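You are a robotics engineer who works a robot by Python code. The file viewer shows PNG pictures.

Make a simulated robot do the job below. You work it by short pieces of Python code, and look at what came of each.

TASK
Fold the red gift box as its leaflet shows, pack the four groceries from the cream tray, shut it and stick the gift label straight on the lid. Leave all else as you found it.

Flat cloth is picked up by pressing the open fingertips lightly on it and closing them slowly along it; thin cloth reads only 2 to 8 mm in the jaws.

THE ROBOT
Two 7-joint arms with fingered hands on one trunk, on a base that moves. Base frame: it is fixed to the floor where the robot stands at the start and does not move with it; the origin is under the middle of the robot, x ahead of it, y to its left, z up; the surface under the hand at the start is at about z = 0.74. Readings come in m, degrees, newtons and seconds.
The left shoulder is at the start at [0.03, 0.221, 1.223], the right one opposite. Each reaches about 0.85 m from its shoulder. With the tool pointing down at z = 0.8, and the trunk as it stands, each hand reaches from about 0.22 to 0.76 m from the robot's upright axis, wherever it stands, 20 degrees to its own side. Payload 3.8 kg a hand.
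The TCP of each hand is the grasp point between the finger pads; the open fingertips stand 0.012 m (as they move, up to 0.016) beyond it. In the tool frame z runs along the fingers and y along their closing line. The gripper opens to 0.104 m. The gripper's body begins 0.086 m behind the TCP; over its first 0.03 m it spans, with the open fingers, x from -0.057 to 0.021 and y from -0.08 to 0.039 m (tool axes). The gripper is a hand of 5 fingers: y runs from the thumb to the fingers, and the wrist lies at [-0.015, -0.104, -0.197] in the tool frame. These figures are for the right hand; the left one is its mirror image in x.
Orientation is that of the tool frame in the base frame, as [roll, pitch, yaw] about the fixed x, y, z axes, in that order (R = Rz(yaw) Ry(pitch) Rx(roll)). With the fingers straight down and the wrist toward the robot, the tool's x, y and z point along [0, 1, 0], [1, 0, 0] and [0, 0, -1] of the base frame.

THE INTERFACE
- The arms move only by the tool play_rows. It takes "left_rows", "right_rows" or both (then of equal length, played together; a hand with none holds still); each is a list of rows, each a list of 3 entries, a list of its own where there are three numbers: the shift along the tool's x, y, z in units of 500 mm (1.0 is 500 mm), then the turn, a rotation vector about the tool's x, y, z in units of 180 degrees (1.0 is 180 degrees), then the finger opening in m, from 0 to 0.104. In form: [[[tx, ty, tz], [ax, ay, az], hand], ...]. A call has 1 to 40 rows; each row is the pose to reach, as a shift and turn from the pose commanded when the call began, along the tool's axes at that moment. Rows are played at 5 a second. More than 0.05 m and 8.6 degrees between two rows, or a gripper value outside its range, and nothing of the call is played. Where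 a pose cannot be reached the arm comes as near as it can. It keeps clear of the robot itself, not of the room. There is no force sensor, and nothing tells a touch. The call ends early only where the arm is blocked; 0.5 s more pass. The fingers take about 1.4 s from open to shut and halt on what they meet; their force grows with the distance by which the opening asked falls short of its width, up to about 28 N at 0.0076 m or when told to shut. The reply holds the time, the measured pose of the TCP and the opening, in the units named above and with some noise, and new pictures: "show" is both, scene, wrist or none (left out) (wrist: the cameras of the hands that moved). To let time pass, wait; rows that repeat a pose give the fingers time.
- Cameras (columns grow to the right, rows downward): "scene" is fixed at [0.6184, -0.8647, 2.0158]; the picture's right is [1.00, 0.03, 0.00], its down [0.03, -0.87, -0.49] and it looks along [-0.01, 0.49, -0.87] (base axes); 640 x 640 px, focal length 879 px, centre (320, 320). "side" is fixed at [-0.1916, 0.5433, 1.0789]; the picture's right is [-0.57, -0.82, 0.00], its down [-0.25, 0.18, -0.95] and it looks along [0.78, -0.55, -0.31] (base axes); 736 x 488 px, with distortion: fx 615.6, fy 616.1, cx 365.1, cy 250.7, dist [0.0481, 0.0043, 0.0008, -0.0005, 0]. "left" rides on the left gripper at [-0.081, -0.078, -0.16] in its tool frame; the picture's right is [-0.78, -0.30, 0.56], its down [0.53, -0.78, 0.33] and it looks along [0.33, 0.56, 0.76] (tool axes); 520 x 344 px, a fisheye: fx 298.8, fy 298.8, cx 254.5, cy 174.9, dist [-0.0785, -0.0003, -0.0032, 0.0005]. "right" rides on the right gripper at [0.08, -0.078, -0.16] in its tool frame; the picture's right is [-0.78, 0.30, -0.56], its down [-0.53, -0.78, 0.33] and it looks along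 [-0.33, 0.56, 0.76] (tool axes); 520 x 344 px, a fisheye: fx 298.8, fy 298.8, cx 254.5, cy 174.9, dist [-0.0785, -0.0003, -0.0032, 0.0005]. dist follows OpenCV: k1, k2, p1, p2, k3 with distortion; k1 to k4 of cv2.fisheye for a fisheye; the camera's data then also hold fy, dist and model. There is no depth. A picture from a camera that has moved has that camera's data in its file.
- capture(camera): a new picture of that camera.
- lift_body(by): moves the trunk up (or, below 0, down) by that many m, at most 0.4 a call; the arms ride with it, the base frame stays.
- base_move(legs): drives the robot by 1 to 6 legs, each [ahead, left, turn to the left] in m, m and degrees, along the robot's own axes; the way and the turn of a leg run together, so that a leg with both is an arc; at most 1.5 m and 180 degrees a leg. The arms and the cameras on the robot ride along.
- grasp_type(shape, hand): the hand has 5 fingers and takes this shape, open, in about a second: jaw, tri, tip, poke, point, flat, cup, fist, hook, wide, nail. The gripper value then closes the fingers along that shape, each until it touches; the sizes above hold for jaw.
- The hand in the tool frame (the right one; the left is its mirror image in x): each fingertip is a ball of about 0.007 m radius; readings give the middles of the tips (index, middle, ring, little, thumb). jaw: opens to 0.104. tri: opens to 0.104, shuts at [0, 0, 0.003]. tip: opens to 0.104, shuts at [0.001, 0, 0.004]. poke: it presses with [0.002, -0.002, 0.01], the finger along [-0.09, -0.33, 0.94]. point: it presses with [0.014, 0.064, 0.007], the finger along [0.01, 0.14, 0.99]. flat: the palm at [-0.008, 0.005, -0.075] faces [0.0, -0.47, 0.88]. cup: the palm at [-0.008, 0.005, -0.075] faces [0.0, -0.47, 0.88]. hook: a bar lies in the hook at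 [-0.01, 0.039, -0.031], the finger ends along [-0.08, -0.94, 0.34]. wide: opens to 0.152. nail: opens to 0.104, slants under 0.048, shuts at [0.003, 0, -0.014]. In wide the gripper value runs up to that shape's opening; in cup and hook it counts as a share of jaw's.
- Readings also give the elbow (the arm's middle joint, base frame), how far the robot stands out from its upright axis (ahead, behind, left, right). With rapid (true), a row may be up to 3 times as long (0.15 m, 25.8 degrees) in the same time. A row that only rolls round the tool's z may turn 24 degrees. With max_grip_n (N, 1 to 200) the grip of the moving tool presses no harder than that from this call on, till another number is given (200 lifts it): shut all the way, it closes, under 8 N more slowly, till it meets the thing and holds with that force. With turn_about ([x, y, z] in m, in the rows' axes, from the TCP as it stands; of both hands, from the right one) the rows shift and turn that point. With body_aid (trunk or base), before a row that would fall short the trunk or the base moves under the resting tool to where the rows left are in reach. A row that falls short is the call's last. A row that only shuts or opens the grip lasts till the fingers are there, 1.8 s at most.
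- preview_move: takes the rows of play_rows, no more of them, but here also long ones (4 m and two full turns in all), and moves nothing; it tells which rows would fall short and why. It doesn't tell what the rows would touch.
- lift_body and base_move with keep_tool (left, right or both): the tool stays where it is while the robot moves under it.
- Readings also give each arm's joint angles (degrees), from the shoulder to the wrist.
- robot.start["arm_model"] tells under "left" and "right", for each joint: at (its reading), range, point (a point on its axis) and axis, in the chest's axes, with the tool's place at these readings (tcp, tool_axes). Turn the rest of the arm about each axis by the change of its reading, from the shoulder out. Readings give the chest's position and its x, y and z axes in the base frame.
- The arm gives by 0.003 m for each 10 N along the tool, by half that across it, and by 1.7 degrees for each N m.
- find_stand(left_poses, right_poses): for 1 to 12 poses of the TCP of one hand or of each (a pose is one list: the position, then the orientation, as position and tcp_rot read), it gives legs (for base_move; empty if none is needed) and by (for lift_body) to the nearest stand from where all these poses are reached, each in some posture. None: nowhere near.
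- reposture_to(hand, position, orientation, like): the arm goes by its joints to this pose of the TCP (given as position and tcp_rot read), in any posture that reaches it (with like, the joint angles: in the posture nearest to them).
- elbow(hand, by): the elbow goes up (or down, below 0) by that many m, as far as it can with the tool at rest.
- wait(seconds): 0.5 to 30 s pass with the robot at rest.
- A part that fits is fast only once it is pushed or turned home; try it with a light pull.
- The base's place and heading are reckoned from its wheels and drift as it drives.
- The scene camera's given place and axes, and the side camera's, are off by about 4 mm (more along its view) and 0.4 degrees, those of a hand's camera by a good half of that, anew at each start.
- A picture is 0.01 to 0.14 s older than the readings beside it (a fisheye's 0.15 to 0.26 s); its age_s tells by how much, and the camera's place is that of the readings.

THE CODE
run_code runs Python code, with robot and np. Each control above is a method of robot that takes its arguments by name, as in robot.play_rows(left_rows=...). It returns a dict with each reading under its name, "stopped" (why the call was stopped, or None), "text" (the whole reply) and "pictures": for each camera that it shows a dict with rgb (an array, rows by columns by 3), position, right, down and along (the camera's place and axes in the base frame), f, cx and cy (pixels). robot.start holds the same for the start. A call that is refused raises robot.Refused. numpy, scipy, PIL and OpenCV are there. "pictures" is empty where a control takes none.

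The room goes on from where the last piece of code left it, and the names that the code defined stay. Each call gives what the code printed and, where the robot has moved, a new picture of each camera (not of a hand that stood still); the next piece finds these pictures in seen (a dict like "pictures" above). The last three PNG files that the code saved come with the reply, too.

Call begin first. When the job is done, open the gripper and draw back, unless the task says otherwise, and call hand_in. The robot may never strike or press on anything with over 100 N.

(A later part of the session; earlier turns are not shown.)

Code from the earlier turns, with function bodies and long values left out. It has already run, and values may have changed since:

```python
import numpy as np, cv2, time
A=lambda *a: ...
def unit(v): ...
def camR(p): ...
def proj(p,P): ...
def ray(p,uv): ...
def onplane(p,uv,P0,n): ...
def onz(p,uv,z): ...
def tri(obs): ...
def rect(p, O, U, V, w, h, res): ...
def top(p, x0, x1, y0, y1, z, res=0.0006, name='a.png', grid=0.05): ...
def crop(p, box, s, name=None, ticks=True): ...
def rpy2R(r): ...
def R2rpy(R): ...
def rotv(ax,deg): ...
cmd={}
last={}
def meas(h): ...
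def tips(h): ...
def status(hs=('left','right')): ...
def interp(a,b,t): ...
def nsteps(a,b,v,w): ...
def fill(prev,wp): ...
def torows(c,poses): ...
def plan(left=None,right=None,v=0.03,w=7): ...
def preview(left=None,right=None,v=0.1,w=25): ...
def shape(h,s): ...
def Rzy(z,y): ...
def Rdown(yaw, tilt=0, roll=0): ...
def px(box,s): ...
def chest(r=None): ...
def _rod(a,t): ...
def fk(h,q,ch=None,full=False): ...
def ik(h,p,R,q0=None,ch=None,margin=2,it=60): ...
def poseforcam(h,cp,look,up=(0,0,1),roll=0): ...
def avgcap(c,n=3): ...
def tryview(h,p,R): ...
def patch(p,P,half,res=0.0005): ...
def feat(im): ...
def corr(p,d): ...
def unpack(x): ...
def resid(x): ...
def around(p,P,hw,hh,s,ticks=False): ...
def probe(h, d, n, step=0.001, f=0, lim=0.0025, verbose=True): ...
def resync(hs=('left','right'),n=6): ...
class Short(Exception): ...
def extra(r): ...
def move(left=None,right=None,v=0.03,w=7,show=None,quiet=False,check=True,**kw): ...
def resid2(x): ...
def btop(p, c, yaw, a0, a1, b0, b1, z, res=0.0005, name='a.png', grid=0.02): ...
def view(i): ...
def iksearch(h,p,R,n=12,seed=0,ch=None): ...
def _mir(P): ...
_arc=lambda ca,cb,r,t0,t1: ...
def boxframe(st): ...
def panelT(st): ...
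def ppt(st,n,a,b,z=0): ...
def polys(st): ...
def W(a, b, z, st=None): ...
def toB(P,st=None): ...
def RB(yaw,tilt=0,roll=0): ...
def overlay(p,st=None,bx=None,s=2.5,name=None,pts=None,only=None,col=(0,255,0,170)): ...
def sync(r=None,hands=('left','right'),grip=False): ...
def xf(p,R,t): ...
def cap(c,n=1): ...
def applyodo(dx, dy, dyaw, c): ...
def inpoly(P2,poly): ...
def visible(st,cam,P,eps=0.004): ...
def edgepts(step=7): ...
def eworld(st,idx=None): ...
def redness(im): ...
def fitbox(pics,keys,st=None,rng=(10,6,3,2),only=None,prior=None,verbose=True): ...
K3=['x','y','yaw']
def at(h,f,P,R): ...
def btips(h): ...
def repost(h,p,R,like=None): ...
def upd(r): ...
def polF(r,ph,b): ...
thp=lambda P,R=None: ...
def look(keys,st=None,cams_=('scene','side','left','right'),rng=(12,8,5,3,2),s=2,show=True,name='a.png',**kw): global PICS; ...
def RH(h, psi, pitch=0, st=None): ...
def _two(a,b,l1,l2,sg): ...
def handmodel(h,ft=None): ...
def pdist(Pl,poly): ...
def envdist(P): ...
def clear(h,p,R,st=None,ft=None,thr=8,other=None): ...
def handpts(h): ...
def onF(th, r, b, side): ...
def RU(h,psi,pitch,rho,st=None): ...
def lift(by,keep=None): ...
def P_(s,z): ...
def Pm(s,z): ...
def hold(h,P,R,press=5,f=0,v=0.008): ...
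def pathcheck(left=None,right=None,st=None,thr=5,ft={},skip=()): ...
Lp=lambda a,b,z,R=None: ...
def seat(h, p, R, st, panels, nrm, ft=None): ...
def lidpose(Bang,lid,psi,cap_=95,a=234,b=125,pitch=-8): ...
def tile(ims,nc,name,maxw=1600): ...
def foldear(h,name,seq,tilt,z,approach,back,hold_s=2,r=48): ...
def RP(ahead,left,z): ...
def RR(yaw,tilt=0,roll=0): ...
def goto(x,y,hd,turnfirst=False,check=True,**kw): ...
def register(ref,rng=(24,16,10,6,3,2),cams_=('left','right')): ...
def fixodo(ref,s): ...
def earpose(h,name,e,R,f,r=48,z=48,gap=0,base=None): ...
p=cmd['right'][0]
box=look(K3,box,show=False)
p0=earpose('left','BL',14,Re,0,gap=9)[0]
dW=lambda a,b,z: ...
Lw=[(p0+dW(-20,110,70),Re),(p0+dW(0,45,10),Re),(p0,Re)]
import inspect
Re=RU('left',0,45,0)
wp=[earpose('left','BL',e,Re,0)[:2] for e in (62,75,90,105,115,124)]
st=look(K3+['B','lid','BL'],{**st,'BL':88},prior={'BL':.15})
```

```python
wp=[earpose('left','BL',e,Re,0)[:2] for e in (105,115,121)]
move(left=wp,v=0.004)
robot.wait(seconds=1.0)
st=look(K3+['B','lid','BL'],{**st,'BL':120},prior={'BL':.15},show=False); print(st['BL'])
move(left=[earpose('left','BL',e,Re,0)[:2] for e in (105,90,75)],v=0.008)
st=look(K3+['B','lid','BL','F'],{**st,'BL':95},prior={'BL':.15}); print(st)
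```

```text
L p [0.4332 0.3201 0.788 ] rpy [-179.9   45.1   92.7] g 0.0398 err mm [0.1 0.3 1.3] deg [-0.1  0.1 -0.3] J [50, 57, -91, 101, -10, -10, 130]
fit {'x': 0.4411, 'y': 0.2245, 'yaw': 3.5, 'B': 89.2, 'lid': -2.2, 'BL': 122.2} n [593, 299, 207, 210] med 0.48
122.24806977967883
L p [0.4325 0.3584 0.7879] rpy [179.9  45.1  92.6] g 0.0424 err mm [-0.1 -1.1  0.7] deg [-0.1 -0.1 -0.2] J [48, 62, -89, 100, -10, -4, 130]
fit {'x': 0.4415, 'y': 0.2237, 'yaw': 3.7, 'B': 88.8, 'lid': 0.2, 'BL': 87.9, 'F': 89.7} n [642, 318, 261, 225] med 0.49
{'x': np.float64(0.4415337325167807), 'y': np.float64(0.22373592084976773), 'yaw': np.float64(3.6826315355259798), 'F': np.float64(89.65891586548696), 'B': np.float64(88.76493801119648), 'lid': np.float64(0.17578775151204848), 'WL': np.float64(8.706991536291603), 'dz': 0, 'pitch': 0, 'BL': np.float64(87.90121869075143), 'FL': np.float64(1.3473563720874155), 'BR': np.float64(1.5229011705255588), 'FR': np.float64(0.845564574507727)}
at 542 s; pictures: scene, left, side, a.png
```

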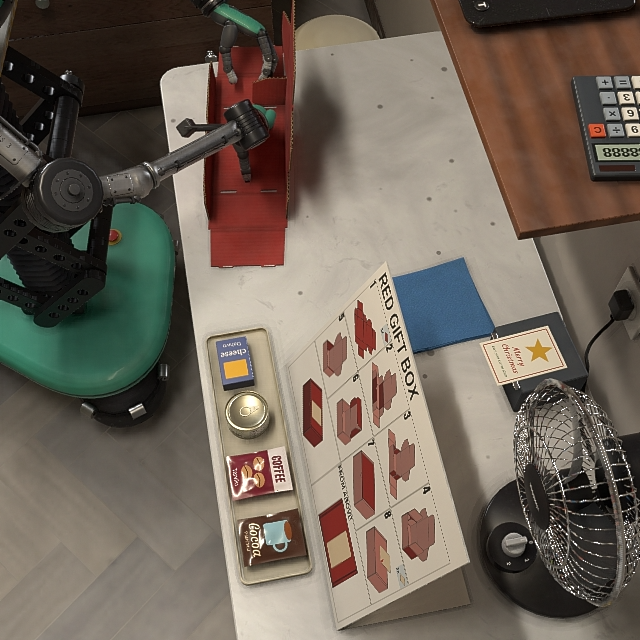

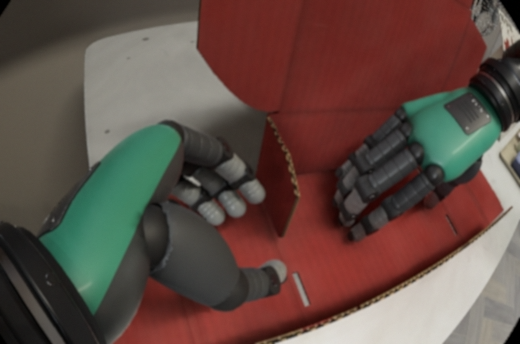

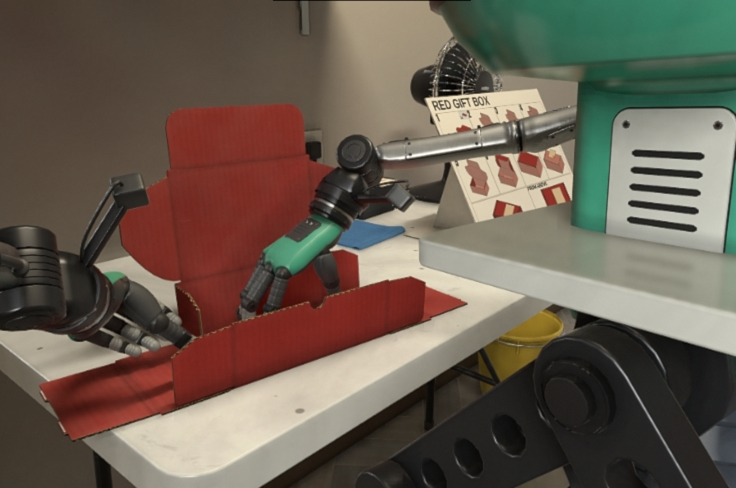

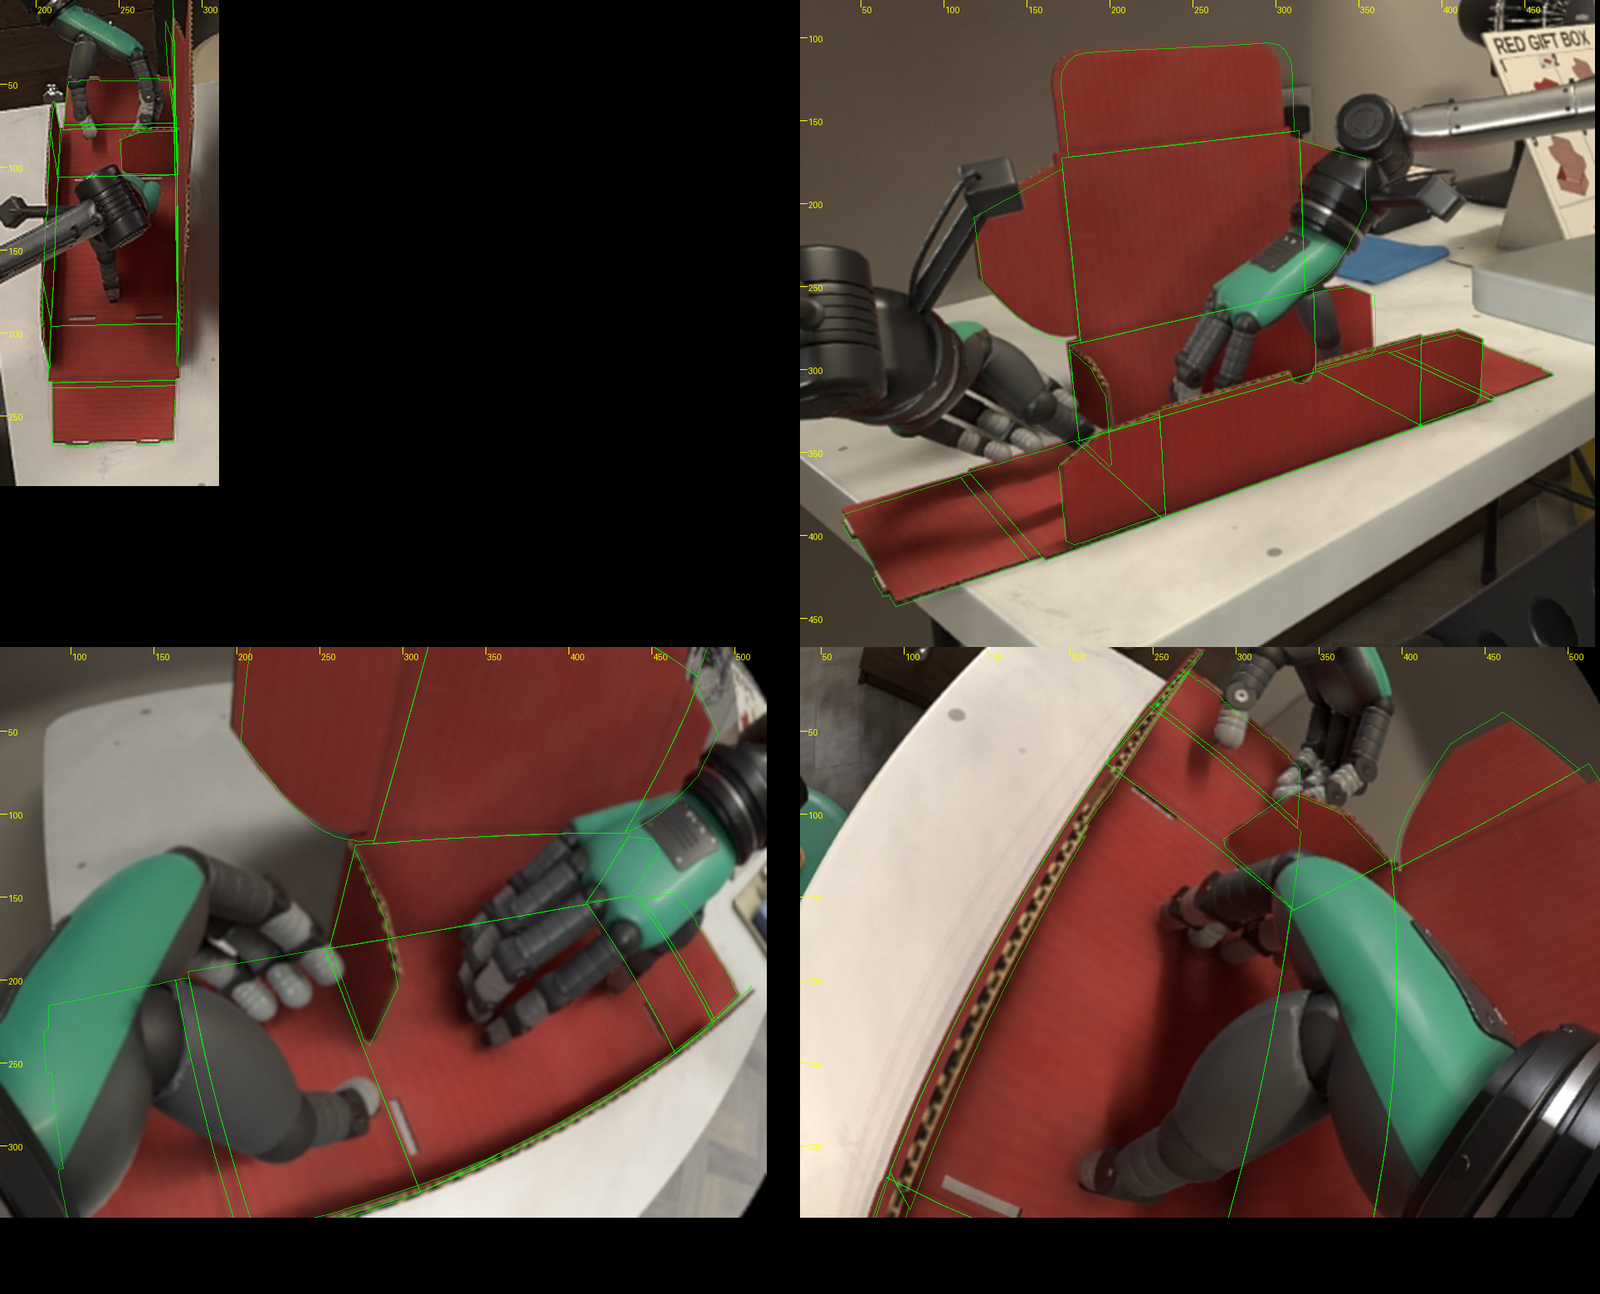

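```python
st=look(K3+['B','lid','BL','F'],{**st,'lid':-5},prior={'BL':.15},show=False); print(st)
box.update(st)
print(np.round([toB(p) for p in tips('left')],0) if False else btips('left'))
for e in (0,30,60,90,110,126):
    p,R,s2=earpose('left','FL',e,Re,4)
    print(e,np.round(toB(p)),[np.round(toB(p+R@t)).tolist() for t in A(last['left_fingertips'])[[0,4]]],clear('left',p,R,s2,other=cmd['right'][:2]))
```

```text
fit {'x': 0.4416, 'y': 0.2238, 'yaw': 3.6, 'B': 88.8, 'lid': -5.6, 'BL': 87.9, 'F': 89.6} n [587, 337, 265, 216] med 0.49
{'x': np.float64(0.44156525010535136), 'y': np.float64(0.22375344085178786), 'yaw': np.float64(3.5640425510048908), 'F': np.float64(89.60257609835313), 'B': np.float64(88.82788828751525), 'lid': np.float64(-5.6147897896536065), 'WL': np.float64(8.706991536291603), 'dz': 0, 'pitch': 0, 'BL': np.float64(87.8959747250945), 'FL': np.float64(1.3473563720874155), 'BR': np.float64(1.5229011705255588), 'FR': np.float64(0.845564574507727)}
[[ 26.2 128.4  48.8]
 [ 26.1 139.7  36.3]
 [ 28.  153.6  27.6]
 [ 30.9 174.3  25.2]
 [-28.3 133.1  45.2]]
0 [-51. 156.  50.] [[-24.0, 150.0, 52.0], [-79.0, 154.0, 48.0]] FL:thtip+0
30 [-26. 154.  50.] [[1.0, 148.0, 52.0], [-54.0, 152.0, 48.0]] FL:thtip-1
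60 [ -5. 140.  50.] [[22.0, 133.0, 52.0], [-33.0, 138.0, 48.0]] FL:thtip+0
90 [  6. 117.  51.] [[33.0, 111.0, 52.0], [-22.0, 115.0, 48.0]] FL:thtip+0 | BL:indextip-5,index2+2,middletip+6
110 [  6. 100.  51.] [[33.0, 94.0, 52.0], [-22.0, 98.0, 48.0]] FL:thtip-1,th2+6 | BL:index2-9,middletip-6,indextip-3
126 [ 2. 87. 51.] [[29.0, 81.0, 52.0], [-26.0, 85.0, 48.0]] FL:thtip-1,th2+1 | BL:middle2-8,ringtip-7,index1-4
at 544 s; pictures: none, as the robot has not moved
```

```python
p0,R,_=earpose('left','FL',0,Re,4,gap=10)
pb=toB(p0); print(pb)
wp=[(W(0,215,62),Re),(W(-20,225,62),Re),(W(pb[0],225,55),Re),(p0,Re)]
pathcheck(left=wp)
```

```text
[-61.1993 155.9654  50.0884]
check left {}
at 544 s; pictures: none, as the robot has not moved
```

```python
move(left=wp,v=0.02)
move(left=[earpose('left','FL',e,Re,4)[:2] for e in (0,15,30,45,60)],v=0.004)
st=look(K3+['B','lid','FL','F'],{**st,'FL':55},prior={'FL':.15}); print(st)
```

```text
L p [0.3697 0.375  0.7922] rpy [-179.9   45.1   92.7] g 0.0424 err mm [-1.1 -0.6  1.6] deg [-0.1  0.1 -0.3] J [25, 69, -69, 110, -8, -5, 120]
L p [0.4274 0.3657 0.7918] rpy [-179.8   45.    92.8] g 0.0393 err mm [-0.4  2.8  0.8] deg [-0.   0.1 -0.3] J [46, 63, -86, 101, 1, -4, 118]
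fit {'x': 0.4521, 'y': 0.2171, 'yaw': -1.6, 'B': 87.6, 'lid': -2.2, 'FL': 29.6, 'F': 84.7} n [560, 270, 242, 202] med 0.44
{'x': np.float64(0.452082139500987), 'y': np.float64(0.21712648918767638), 'yaw': np.float64(-1.5621060510434532), 'F': np.float64(84.73018932379463), 'B': np.float64(87.64906457752565), 'lid': np.float64(-2.2234670845005544), 'WL': np.float64(8.706991536291603), 'dz': 0, 'pitch': 0, 'BL': np.float64(87.8959747250945), 'FL': np.float64(29.619427756828436), 'BR': np.float64(1.5229011705255588), 'FR': np.float64(0.845564574507727)}
at 554 s; pictures: scene, left, side, a.png
```

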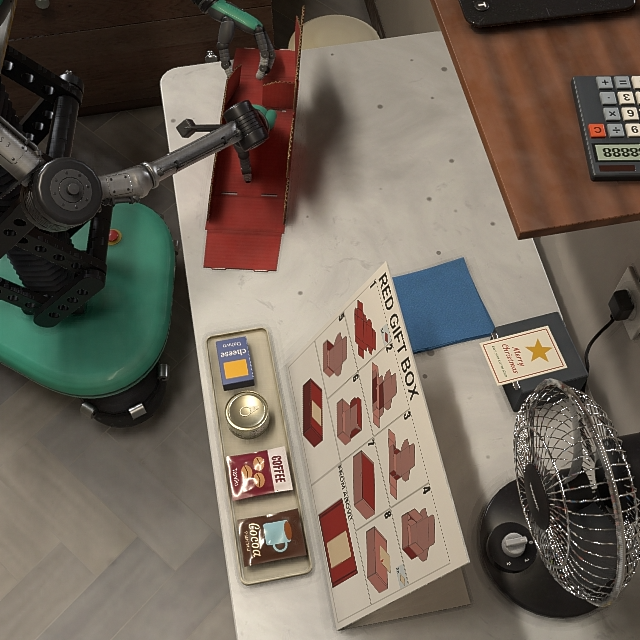

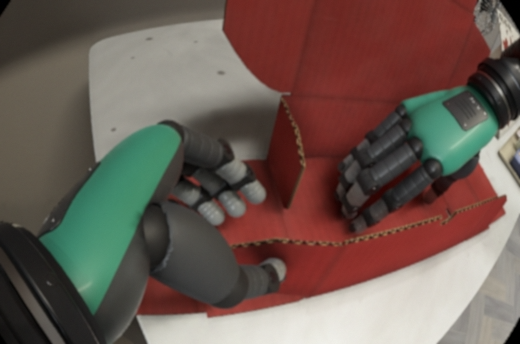

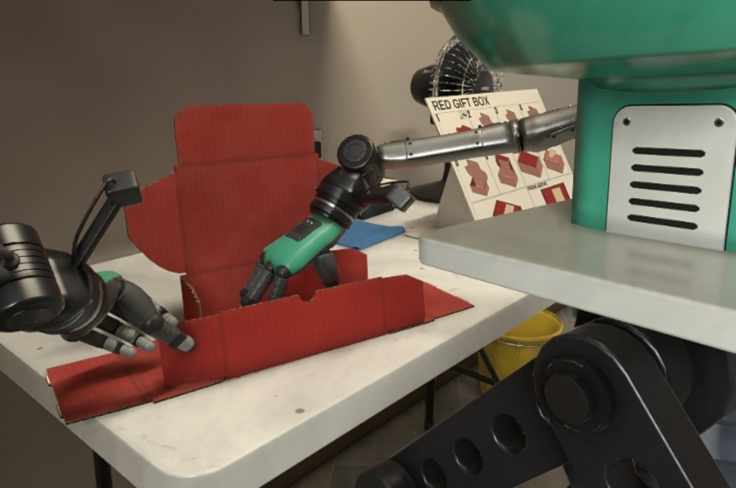

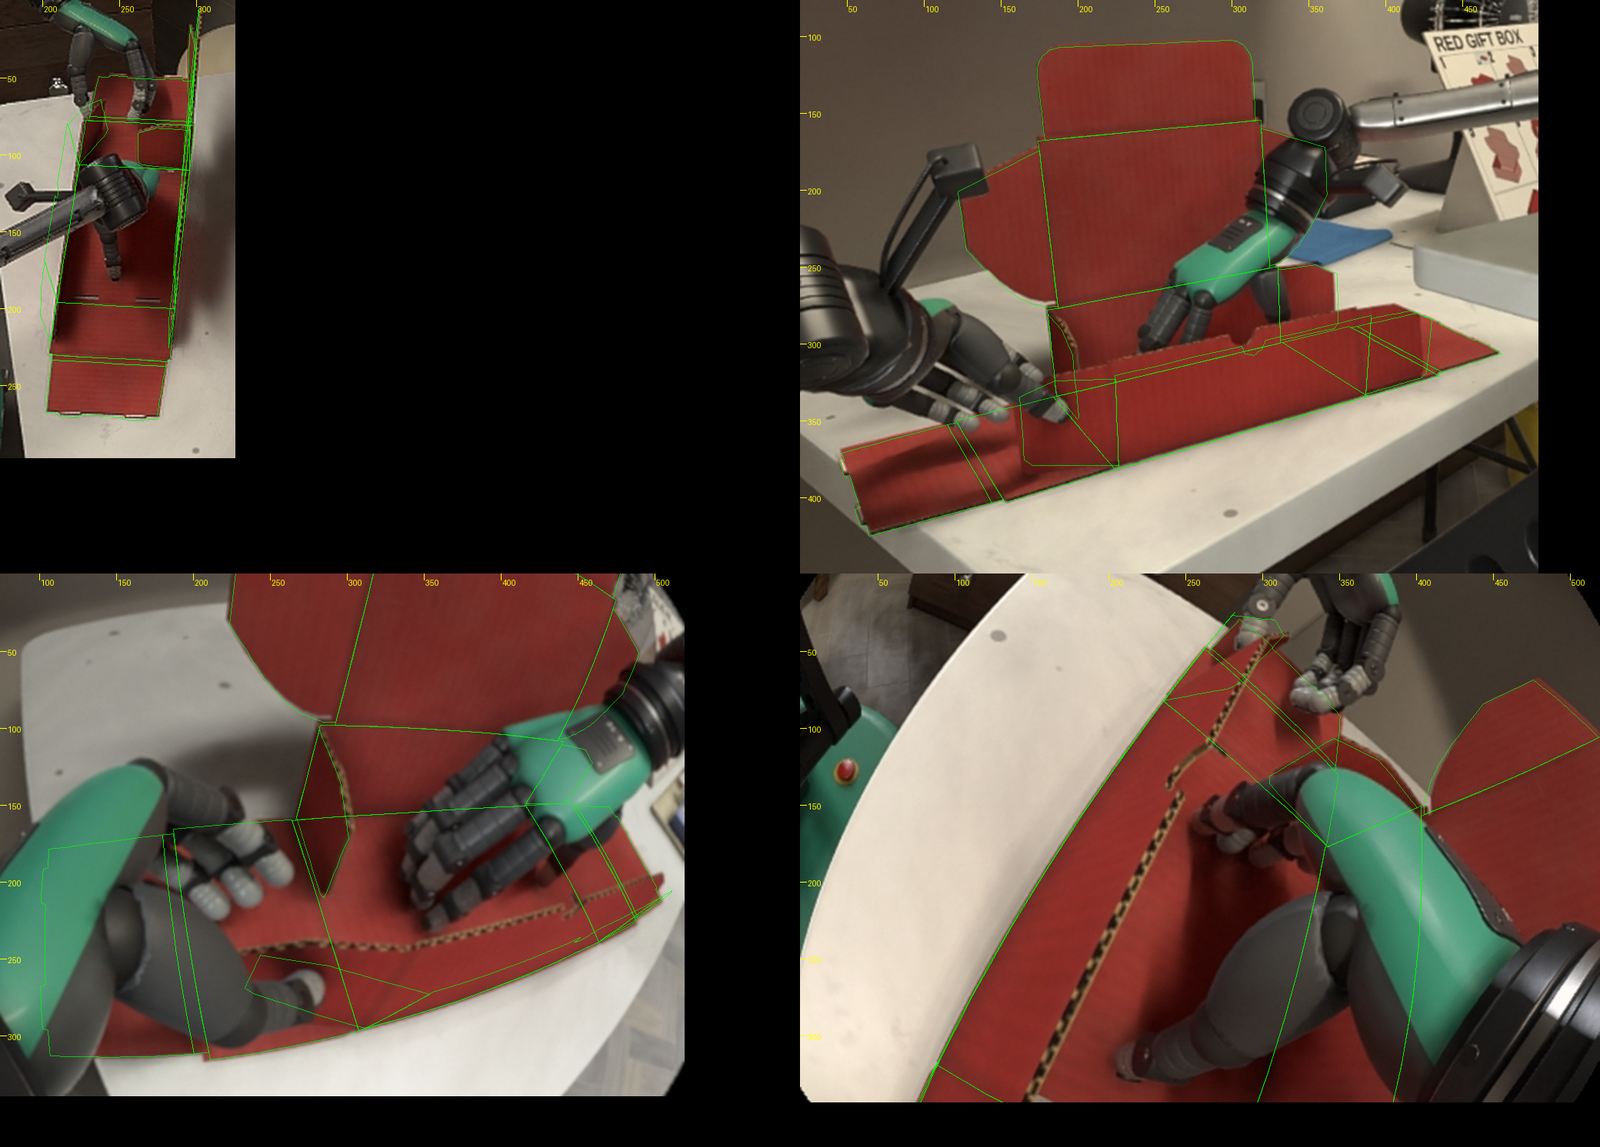

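```python
s2=fitbox(PICS,K3+['B','lid','FL','F'],{**st,'F':110,'FL':18},rng=(12,8,5,3,2),prior={'FL':.15})
print(s2)
box.update(s2); print(btips('left')); print(btips('right')); status()
tile([overlay(p,s2,s=2) for p in PICS],2,'a.png')
```

```text
fit {'x': 0.4521, 'y': 0.217, 'yaw': -1.6, 'B': 87.5, 'lid': -2.1, 'FL': 18.6, 'F': 101.9} n [628, 309, 251, 193] med 0.42
{'x': np.float64(0.452103639493592), 'y': np.float64(0.2169716388302706), 'yaw': np.float64(-1.5737221895778597), 'F': np.float64(101.86735526235962), 'B': np.float64(87.53184596725403), 'lid': np.float64(-2.062324988494031), 'WL': np.float64(8.706991536291603), 'dz': 0, 'pitch': 0, 'BL': np.float64(87.8959747250945), 'FL': np.float64(18.615360591646066), 'BR': np.float64(1.5229011705255588), 'FR': np.float64(0.845564574507727)}
[[ -1.8 143.7  52.5]
 [ -2.7 155.2  40.1]
 [ -2.  169.2  31.4]
 [ -1.  190.1  29. ]
 [-56.4 143.6  49.2]]
[[-21.4  46.5  12.1]
 [ -5.3  47.5  10.8]
 [ 12.5  49.7  15.2]
 [ 27.7  48.7  33.8]
 [ -7.3 -67.6   9. ]]
L p [0.4274 0.3657 0.7918] rpy [-179.8   45.    92.8] g 0.0393 err mm [-0.4  2.8  0.8] deg [-0.   0.1 -0.3] J [46, 63, -86, 101, 1, -4, 118]
R p [0.4408 0.2064 0.7536] rpy [ 178.2    0.4 -177.4] g 0.0962 err mm [0.7 0.7 6.5] deg [ 0.8 -0.4 -0.3] J [45, 27, -65, 76, 83, -55, -61]
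at 554 s; pictures: a.png
```

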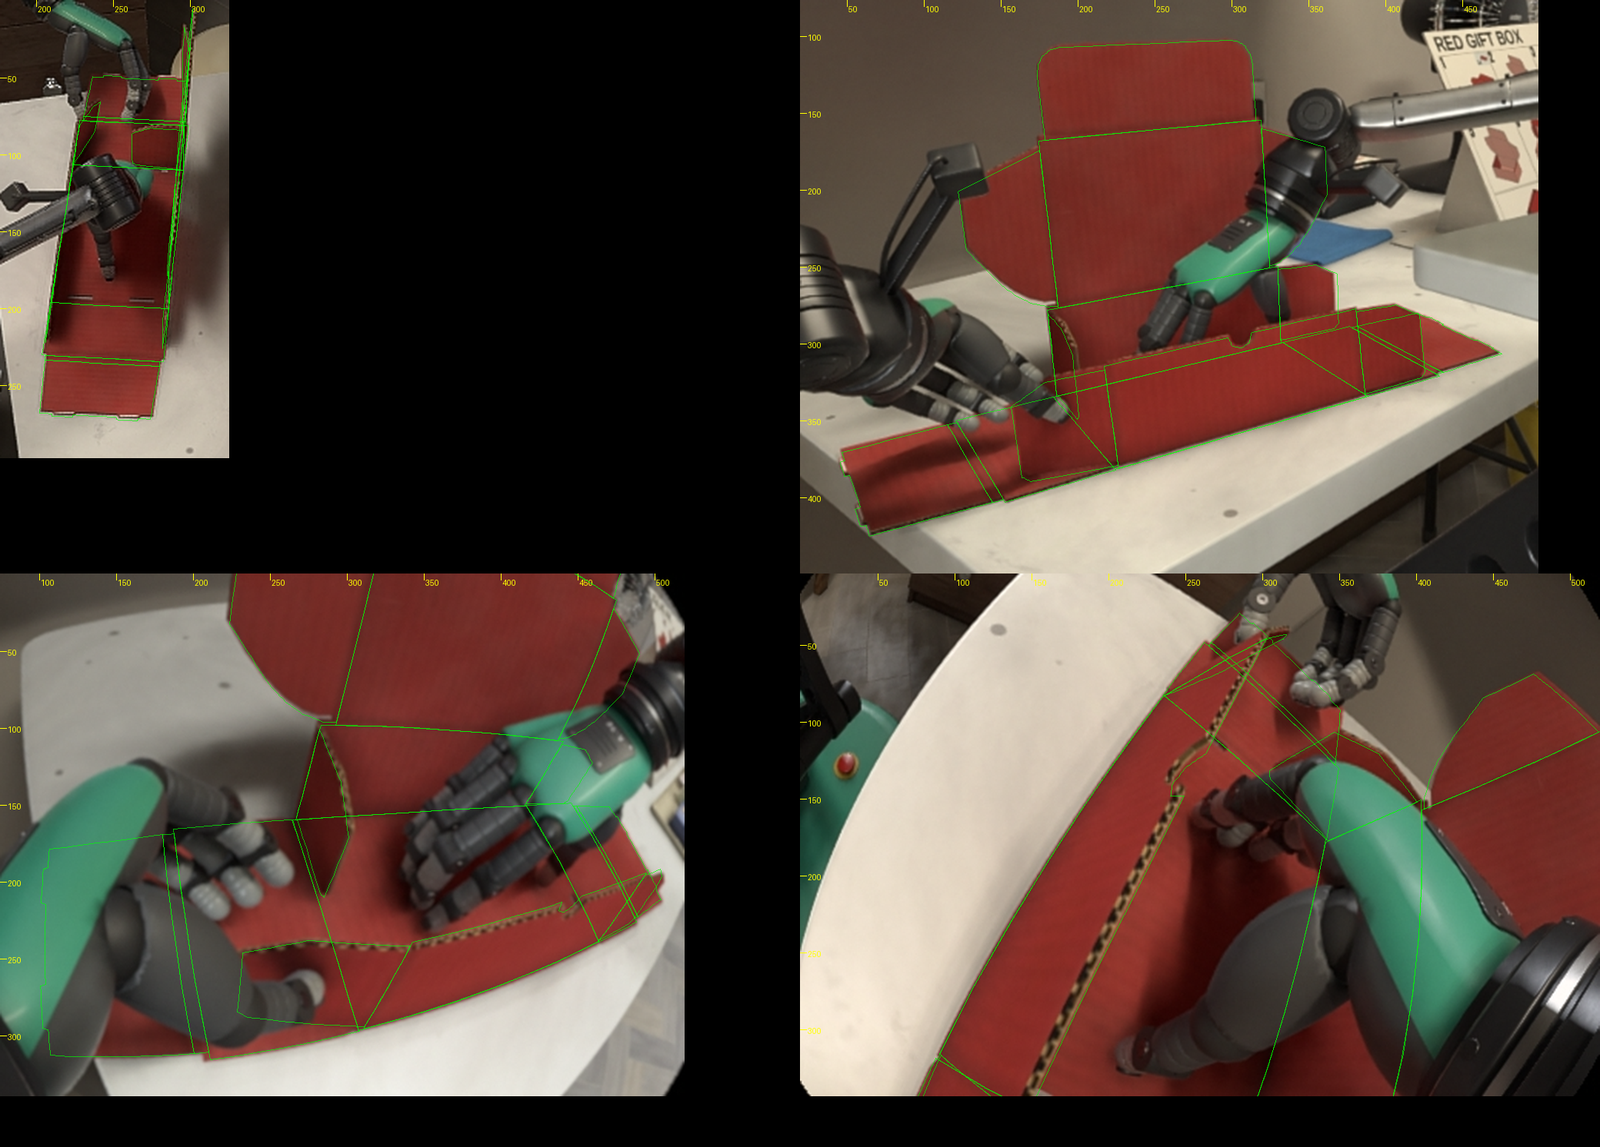

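```python
move(left=[(cmd['left'][0]+dW(-36,10,0),)],v=0.008)
st=look(K3+['B','lid','FL','F'],{**box,'F':91,'FL':3},prior={'FL':.15},show=False); print(st); box.update(st)
print(btips('right'))
for pitch in (60,70,80):
  Rq=RU('left',0,pitch,0)
  for e,z in ((0,18),(30,20),(60,26),(90,32),(110,36),(127,38)):
    p,R,s2=earpose('left','FL',e,Rq,4,r=52,z=z)
    print(pitch,e,np.round(toB(p)),[np.round(toB(p+R@t)).tolist() for t in A(last['left_fingertips'])[[0,2,4]]],clear('left',p,R,s2,other=cmd['right'][:2]))
```

```text
L p [0.3923 0.3746 0.7911] rpy [180.   45.1  92.7] g 0.0396 err mm [0.2 0.7 0.1] deg [-0.1 -0.  -0.2] J [34, 68, -76, 107, -3, -4, 118]
fit {'x': 0.4514, 'y': 0.2174, 'yaw': -1.7, 'B': 87.0, 'lid': -1.5, 'FL': 0.3, 'F': 92.6} n [651, 302, 254, 211] med 0.47
{'x': np.float64(0.45139526635208144), 'y': np.float64(0.21739080588176496), 'yaw': np.float64(-1.6685162186085976), 'F': np.float64(92.58993908915383), 'B': np.float64(86.99384966806528), 'lid': np.float64(-1.5473148645269112), 'WL': np.float64(8.706991536291603), 'dz': 0, 'pitch': 0, 'BL': np.float64(87.8959747250945), 'FL': np.float64(0.3086801944311602), 'BR': np.float64(1.5229011705255588), 'FR': np.float64(0.845564574507727)}
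[[-21.9  45.6  10.4]
 [ -5.1  49.2   8.8]
 [ 12.   49.   13.4]
 [ 27.3  48.4  31.9]
 [ -7.1 -68.2  10.8]]
60 0 [-50. 160.  21.] [[-24.0, 153.0, 21.0], [-22.0, 183.0, 7.0], [-78.0, 158.0, 18.0]] table:ringtip+0,littletip+3,middletip+5 | FL:thtip-1 | SL:ringtip-3,middletip+2 | ML:ringtip-3,littletip+7,ring2+7 | IL:littletip+0,ringtip+1,ring2+7
60 30 [-23. 157.  22.] [[4.0, 151.0, 21.0], [5.0, 181.0, 8.0], [-50.0, 156.0, 19.0]] table:ringtip+1,littletip+4,middletip+5 | FL:thtip+0 | SL:ringtip-3,middletip+2 | ML:ringtip-2,littletip+5,ring2+8 | IL:littletip+1,ringtip+3
60 60 [ -1. 141.  27.] [[26.0, 135.0, 26.0], [28.0, 165.0, 13.0], [-28.0, 140.0, 24.0]] table:ringtip+6 | FL:thtip-1 | SL:ringtip+2,littletip+6,middletip+7 | ML:littletip+6 | IL:littletip+6
60 90 [ 11. 117.  32.] [[38.0, 110.0, 32.0], [40.0, 140.0, 18.0], [-16.0, 115.0, 30.0]] FL:thtip+0,th2+7 | BL:indextip-6,index2-1 | SL:ringtip+8
60 110 [11. 98. 36.] [[38.0, 92.0, 36.0], [40.0, 122.0, 22.0], [-16.0, 97.0, 34.0]] FL:thtip-1,th2+2 | BL:index1-9,index2-8,middletip-7
60 127 [ 6. 84. 38.] [[33.0, 77.0, 38.0], [35.0, 107.0, 24.0], [-21.0, 82.0, 36.0]] FL:th2-3,thtip-2 | BL:middle2-9,ringtip-8,middle1-7
70 0 [-50. 159.  21.] [[-24.0, 153.0, 20.0], [-22.0, 185.0, 11.0], [-78.0, 158.0, 18.0]] table:ringtip+4,middletip+6 | FL:thtip-1 | SL:ringtip+1,middletip+3 | ML:ringtip+1 | IL:ringtip+3,littletip+8
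70 30 [-23. 157.  22.] [[4.0, 150.0, 20.0], [5.0, 182.0, 12.0], [-50.0, 156.0, 19.0]] table:ringtip+5,middletip+7 | FL:thtip+0 | SL:ringtip+2,middletip+4 | ML:ringtip+2 | IL:ringtip+5
70 60 [ -1. 141.  27.] [[26.0, 135.0, 25.0], [28.0, 167.0, 17.0], [-28.0, 140.0, 24.0]] FL:thtip-1 | SL:ringtip+7
70 90 [ 11. 116.  32.] [[38.0, 110.0, 31.0], [40.0, 142.0, 23.0], [-16.0, 115.0, 30.0]] FL:thtip+0,th2+4 | BL:indextip-6,index2-3,index1+3
70 110 [11. 98. 36.] [[38.0, 92.0, 35.0], [40.0, 124.0, 27.0], [-16.0, 97.0, 34.0]] FL:th2-1,thtip-1 | BL:middletip-8,index1-7,index2-5
70 127 [ 6. 83. 39.] [[33.0, 77.0, 37.0], [35.0, 109.0, 29.0], [-21.0, 82.0, 36.0]] FL:th2-5,thtip-4,th1+6 | BL:middle1-10,middle2-8,ringtip-7
80 0 [-50. 159.  21.] [[-24.0, 153.0, 19.0], [-22.0, 186.0, 16.0], [-78.0, 158.0, 18.0]] FL:thtip-1 | SL:middletip+5,ringtip+6 | ML:ringtip+6 | IL:ringtip+7
80 30 [-23. 156.  22.] [[4.0, 150.0, 20.0], [5.0, 183.0, 17.0], [-50.0, 156.0, 19.0]] FL:thtip+0 | SL:middletip+6,ringtip+7 | ML:ringtip+7
80 60 [ -1. 141.  27.] [[26.0, 135.0, 25.0], [28.0, 168.0, 22.0], [-28.0, 140.0, 24.0]] FL:thtip-1,th2+7
80 90 [ 11. 116.  33.] [[38.0, 110.0, 30.0], [40.0, 143.0, 27.0], [-16.0, 115.0, 30.0]] FL:th2+0,thtip+0,th1+5 | BL:indextip-6,index2-5,index1-3
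80 110 [11. 97. 37.] [[38.0, 91.0, 34.0], [40.0, 124.0, 31.0], [-16.0, 97.0, 34.0]] B:middle1+6,middle2+7 | FL:th2-4,thtip-3,th1+5 | BL:middletip-8,middle2-6,middle1-3 | WL:middle1+6
80 127 [ 6. 83. 39.] [[33.0, 77.0, 36.0], [35.0, 110.0, 34.0], [-21.0, 82.0, 36.0]] FL:th2-8,thtip-7,th1+5 | BL:ringtip-6,ring2-4,middle1-3
at 558 s; pictures: scene, left, side
```

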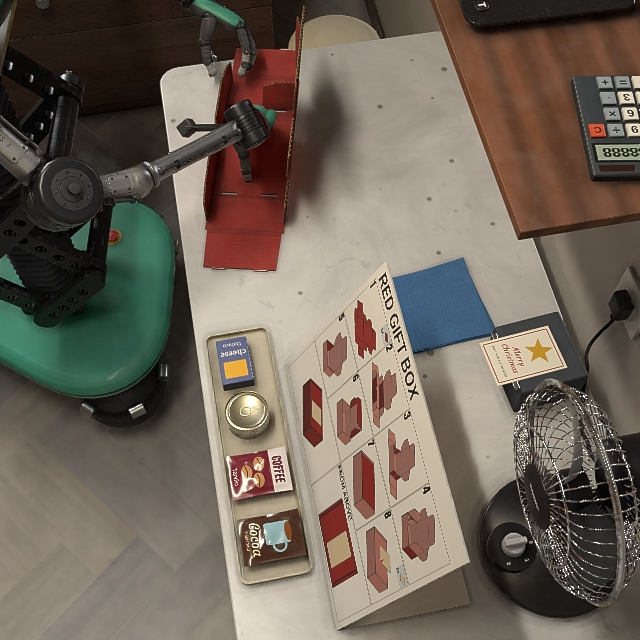

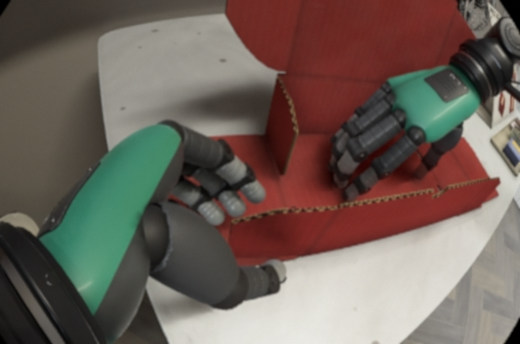

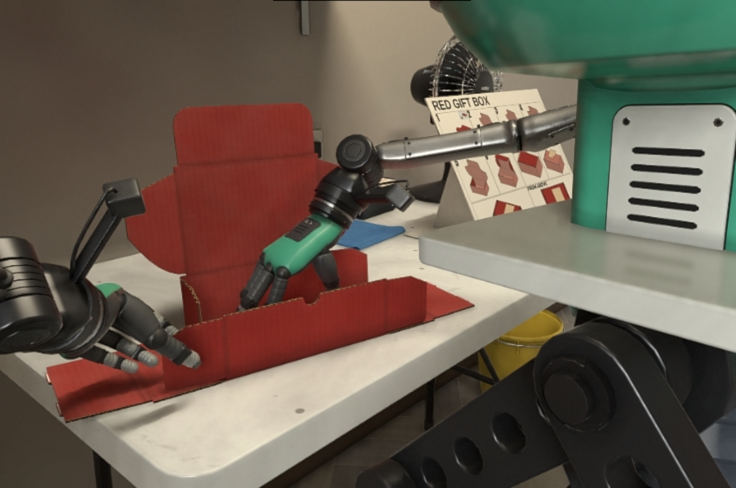

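```python
Rq=RU('left',0,73,0)
p0,_,_=earpose('left','FL',0,Rq,4,r=52,z=18,gap=8)
wp=[(p0+A(0,0,0.02),Rq),(p0,Rq)]
pathcheck(left=wp)
move(left=wp,v=0.015)
move(left=[earpose('left','FL',e,Rq,4,r=52,z=z)[:2] for e,z in ((0,18),(18,21),(36,24))],v=0.003)
st=look(K3+['B','lid','FL','F'],{**box,'F':95,'FL':30},prior={'FL':.15}); print(st)
```

```text
check left {'SL': (3, 'ringtip+3,middletip+4', '11/11'), 'ML': (3, 'ringtip+3', '11/11'), 'IL': (4, 'ringtip+4', '11/11')}
L p [0.3962 0.3774 0.7631] rpy [-179.9   17.    88.3] g 0.0396 err mm [-1.5 -0.7  0.9] deg [ 0.   0.1 -0. ] J [62, 61, -104, 111, 11, -33, 96]
L p [0.4371 0.3733 0.766 ] rpy [180.   17.   88.3] g 0.0403 err mm [-1.   1.  -0.3] deg [-0. -0.  0.] J [65, 56, -104, 105, 19, -32, 92]
fit {'x': 0.4511, 'y': 0.2173, 'yaw': -1.8, 'B': 86.0, 'lid': 0.1, 'FL': 32.7, 'F': 92.7} n [609, 296, 164, 194] med 0.48
{'x': np.float64(0.4511076434186432), 'y': np.float64(0.21726040594345303), 'yaw': np.float64(-1.8100795506360239), 'F': np.float64(92.66211044110271), 'B': np.float64(86.03133800814561), 'lid': np.float64(0.0948736364342825), 'WL': np.float64(8.706991536291603), 'dz': 0, 'pitch': 0, 'BL': np.float64(87.8959747250945), 'FL': np.float64(32.732070958899), 'BR': np.float64(1.5229011705255588), 'FR': np.float64(0.845564574507727)}
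at 566 s; pictures: scene, left, side, a.png
```

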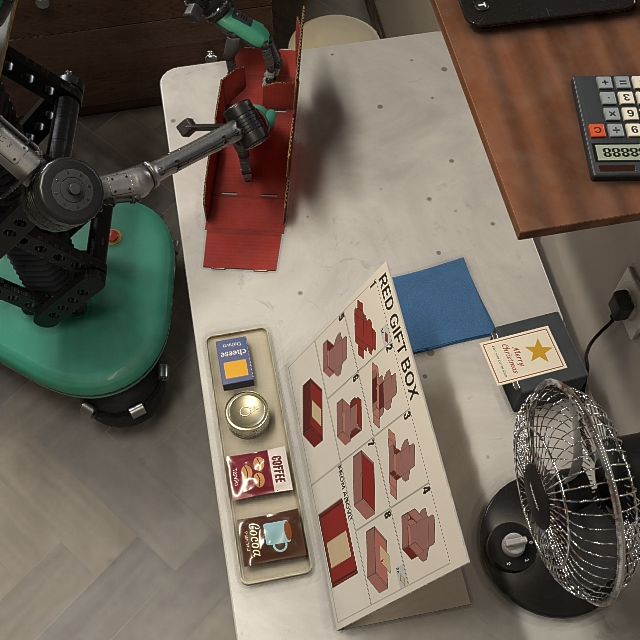

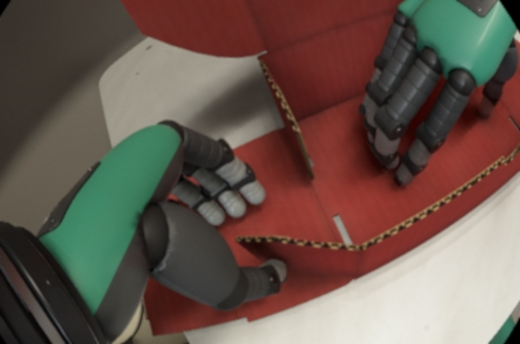

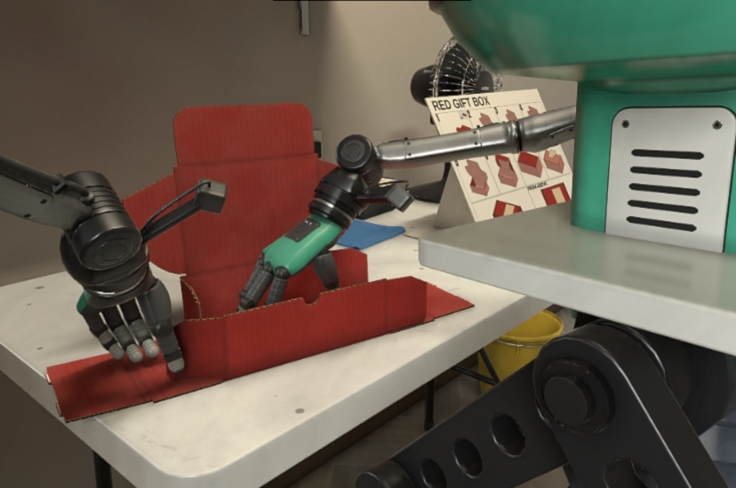

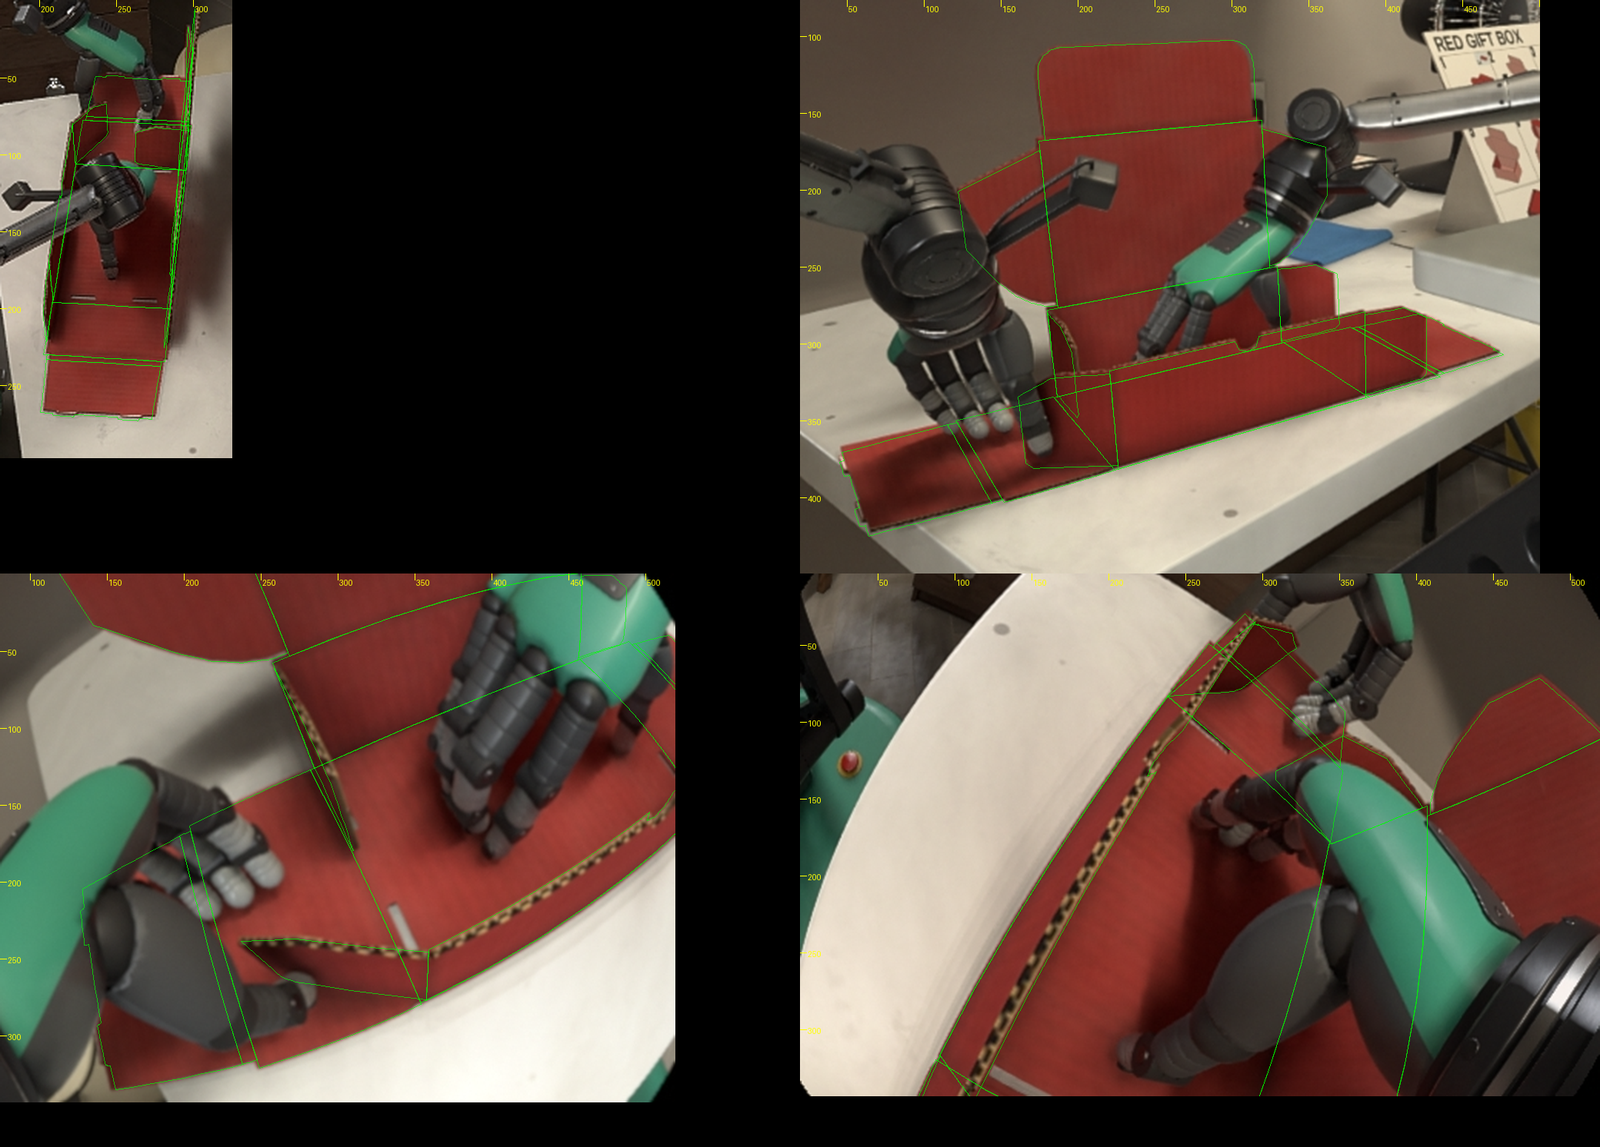

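```python
box.update(st)
seq=[(52,26,70,52),(68,29,65,52),(82,33,58,50),(92,37,52,50)]
for e,z,pi,r in seq+[(108,41,47,50),(118,43,45,50),(127,44,45,52)]:
    p,R,s2=earpose('left','FL',e,RU('left',0,pi,0),4,r=r,z=z)
    print(e,[np.round(toB(p+R@t)).tolist() for t in A(last['left_fingertips'])[[0,4]]],clear('left',p,R,s2,other=cmd['right'][:2]))
move(left=[earpose('left','FL',e,RU('left',0,pi,0),4,r=r,z=z)[:2] for e,z,pi,r in seq],v=0.004,w=1.5)
st=look(K3+['B','lid','FL','F','BL'],{**box,'F':92,'FL':90,'BL':92},prior={'FL':.15,'BL':.15}); print(st)
```

```text
52 [[21.0, 140.0, 26.0], [-33.0, 145.0, 24.0]] FL:thtip-1 | SL:ringtip+7
68 [[31.0, 129.0, 29.0], [-23.0, 134.0, 27.0]] FL:thtip-1 | SL:ringtip+7
82 [[34.0, 117.0, 33.0], [-20.0, 122.0, 31.0]] FL:thtip-1 | BL:indextip+1,index2+7
92 [[36.0, 109.0, 37.0], [-18.0, 113.0, 35.0]] FL:thtip+0 | BL:indextip-7,index2+0,middletip+6
108 [[37.0, 95.0, 42.0], [-17.0, 99.0, 39.0]] FL:thtip+0,th2+5 | BL:index2-9,middletip-8,indextip-5
118 [[35.0, 86.0, 44.0], [-19.0, 90.0, 41.0]] FL:thtip+0,th2+3 | BL:middle2-9,index2-8,middletip-8
127 [[33.0, 78.0, 45.0], [-21.0, 82.0, 42.0]] FL:th2+0,thtip+0 | BL:middle2-9,ringtip-8,index1-7
L p [0.464  0.3336 0.7773] rpy [180.   37.7  88. ] g 0.0413 err mm [-0.5  1.5 -0.2] deg [ 0.3 -0.  -0.2] J [61, 53, -100, 94, 24, -8, 96]
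fit {'x': 0.456, 'y': 0.2166, 'yaw': -1.8, 'B': 89.8, 'lid': -4.3, 'FL': 91.8, 'F': 83.6, 'BL': 101.5} n [523, 350, 203, 216] med 0.42
{'x': np.float64(0.45598638859702223), 'y': np.float64(0.2166480350678798), 'yaw': np.float64(-1.8233591226379877), 'F': np.float64(83.56197591175935), 'B': np.float64(89.82507747518177), 'lid': np.float64(-4.276528995661436), 'WL': np.float64(8.706991536291603), 'dz': 0, 'pitch': 0, 'BL': np.float64(101.50461107791762), 'FL': np.float64(91.82909327660015), 'BR': np.float64(1.5229011705255588), 'FR': np.float64(0.845564574507727)}
at 573 s; pictures: scene, left, side, a.png
```

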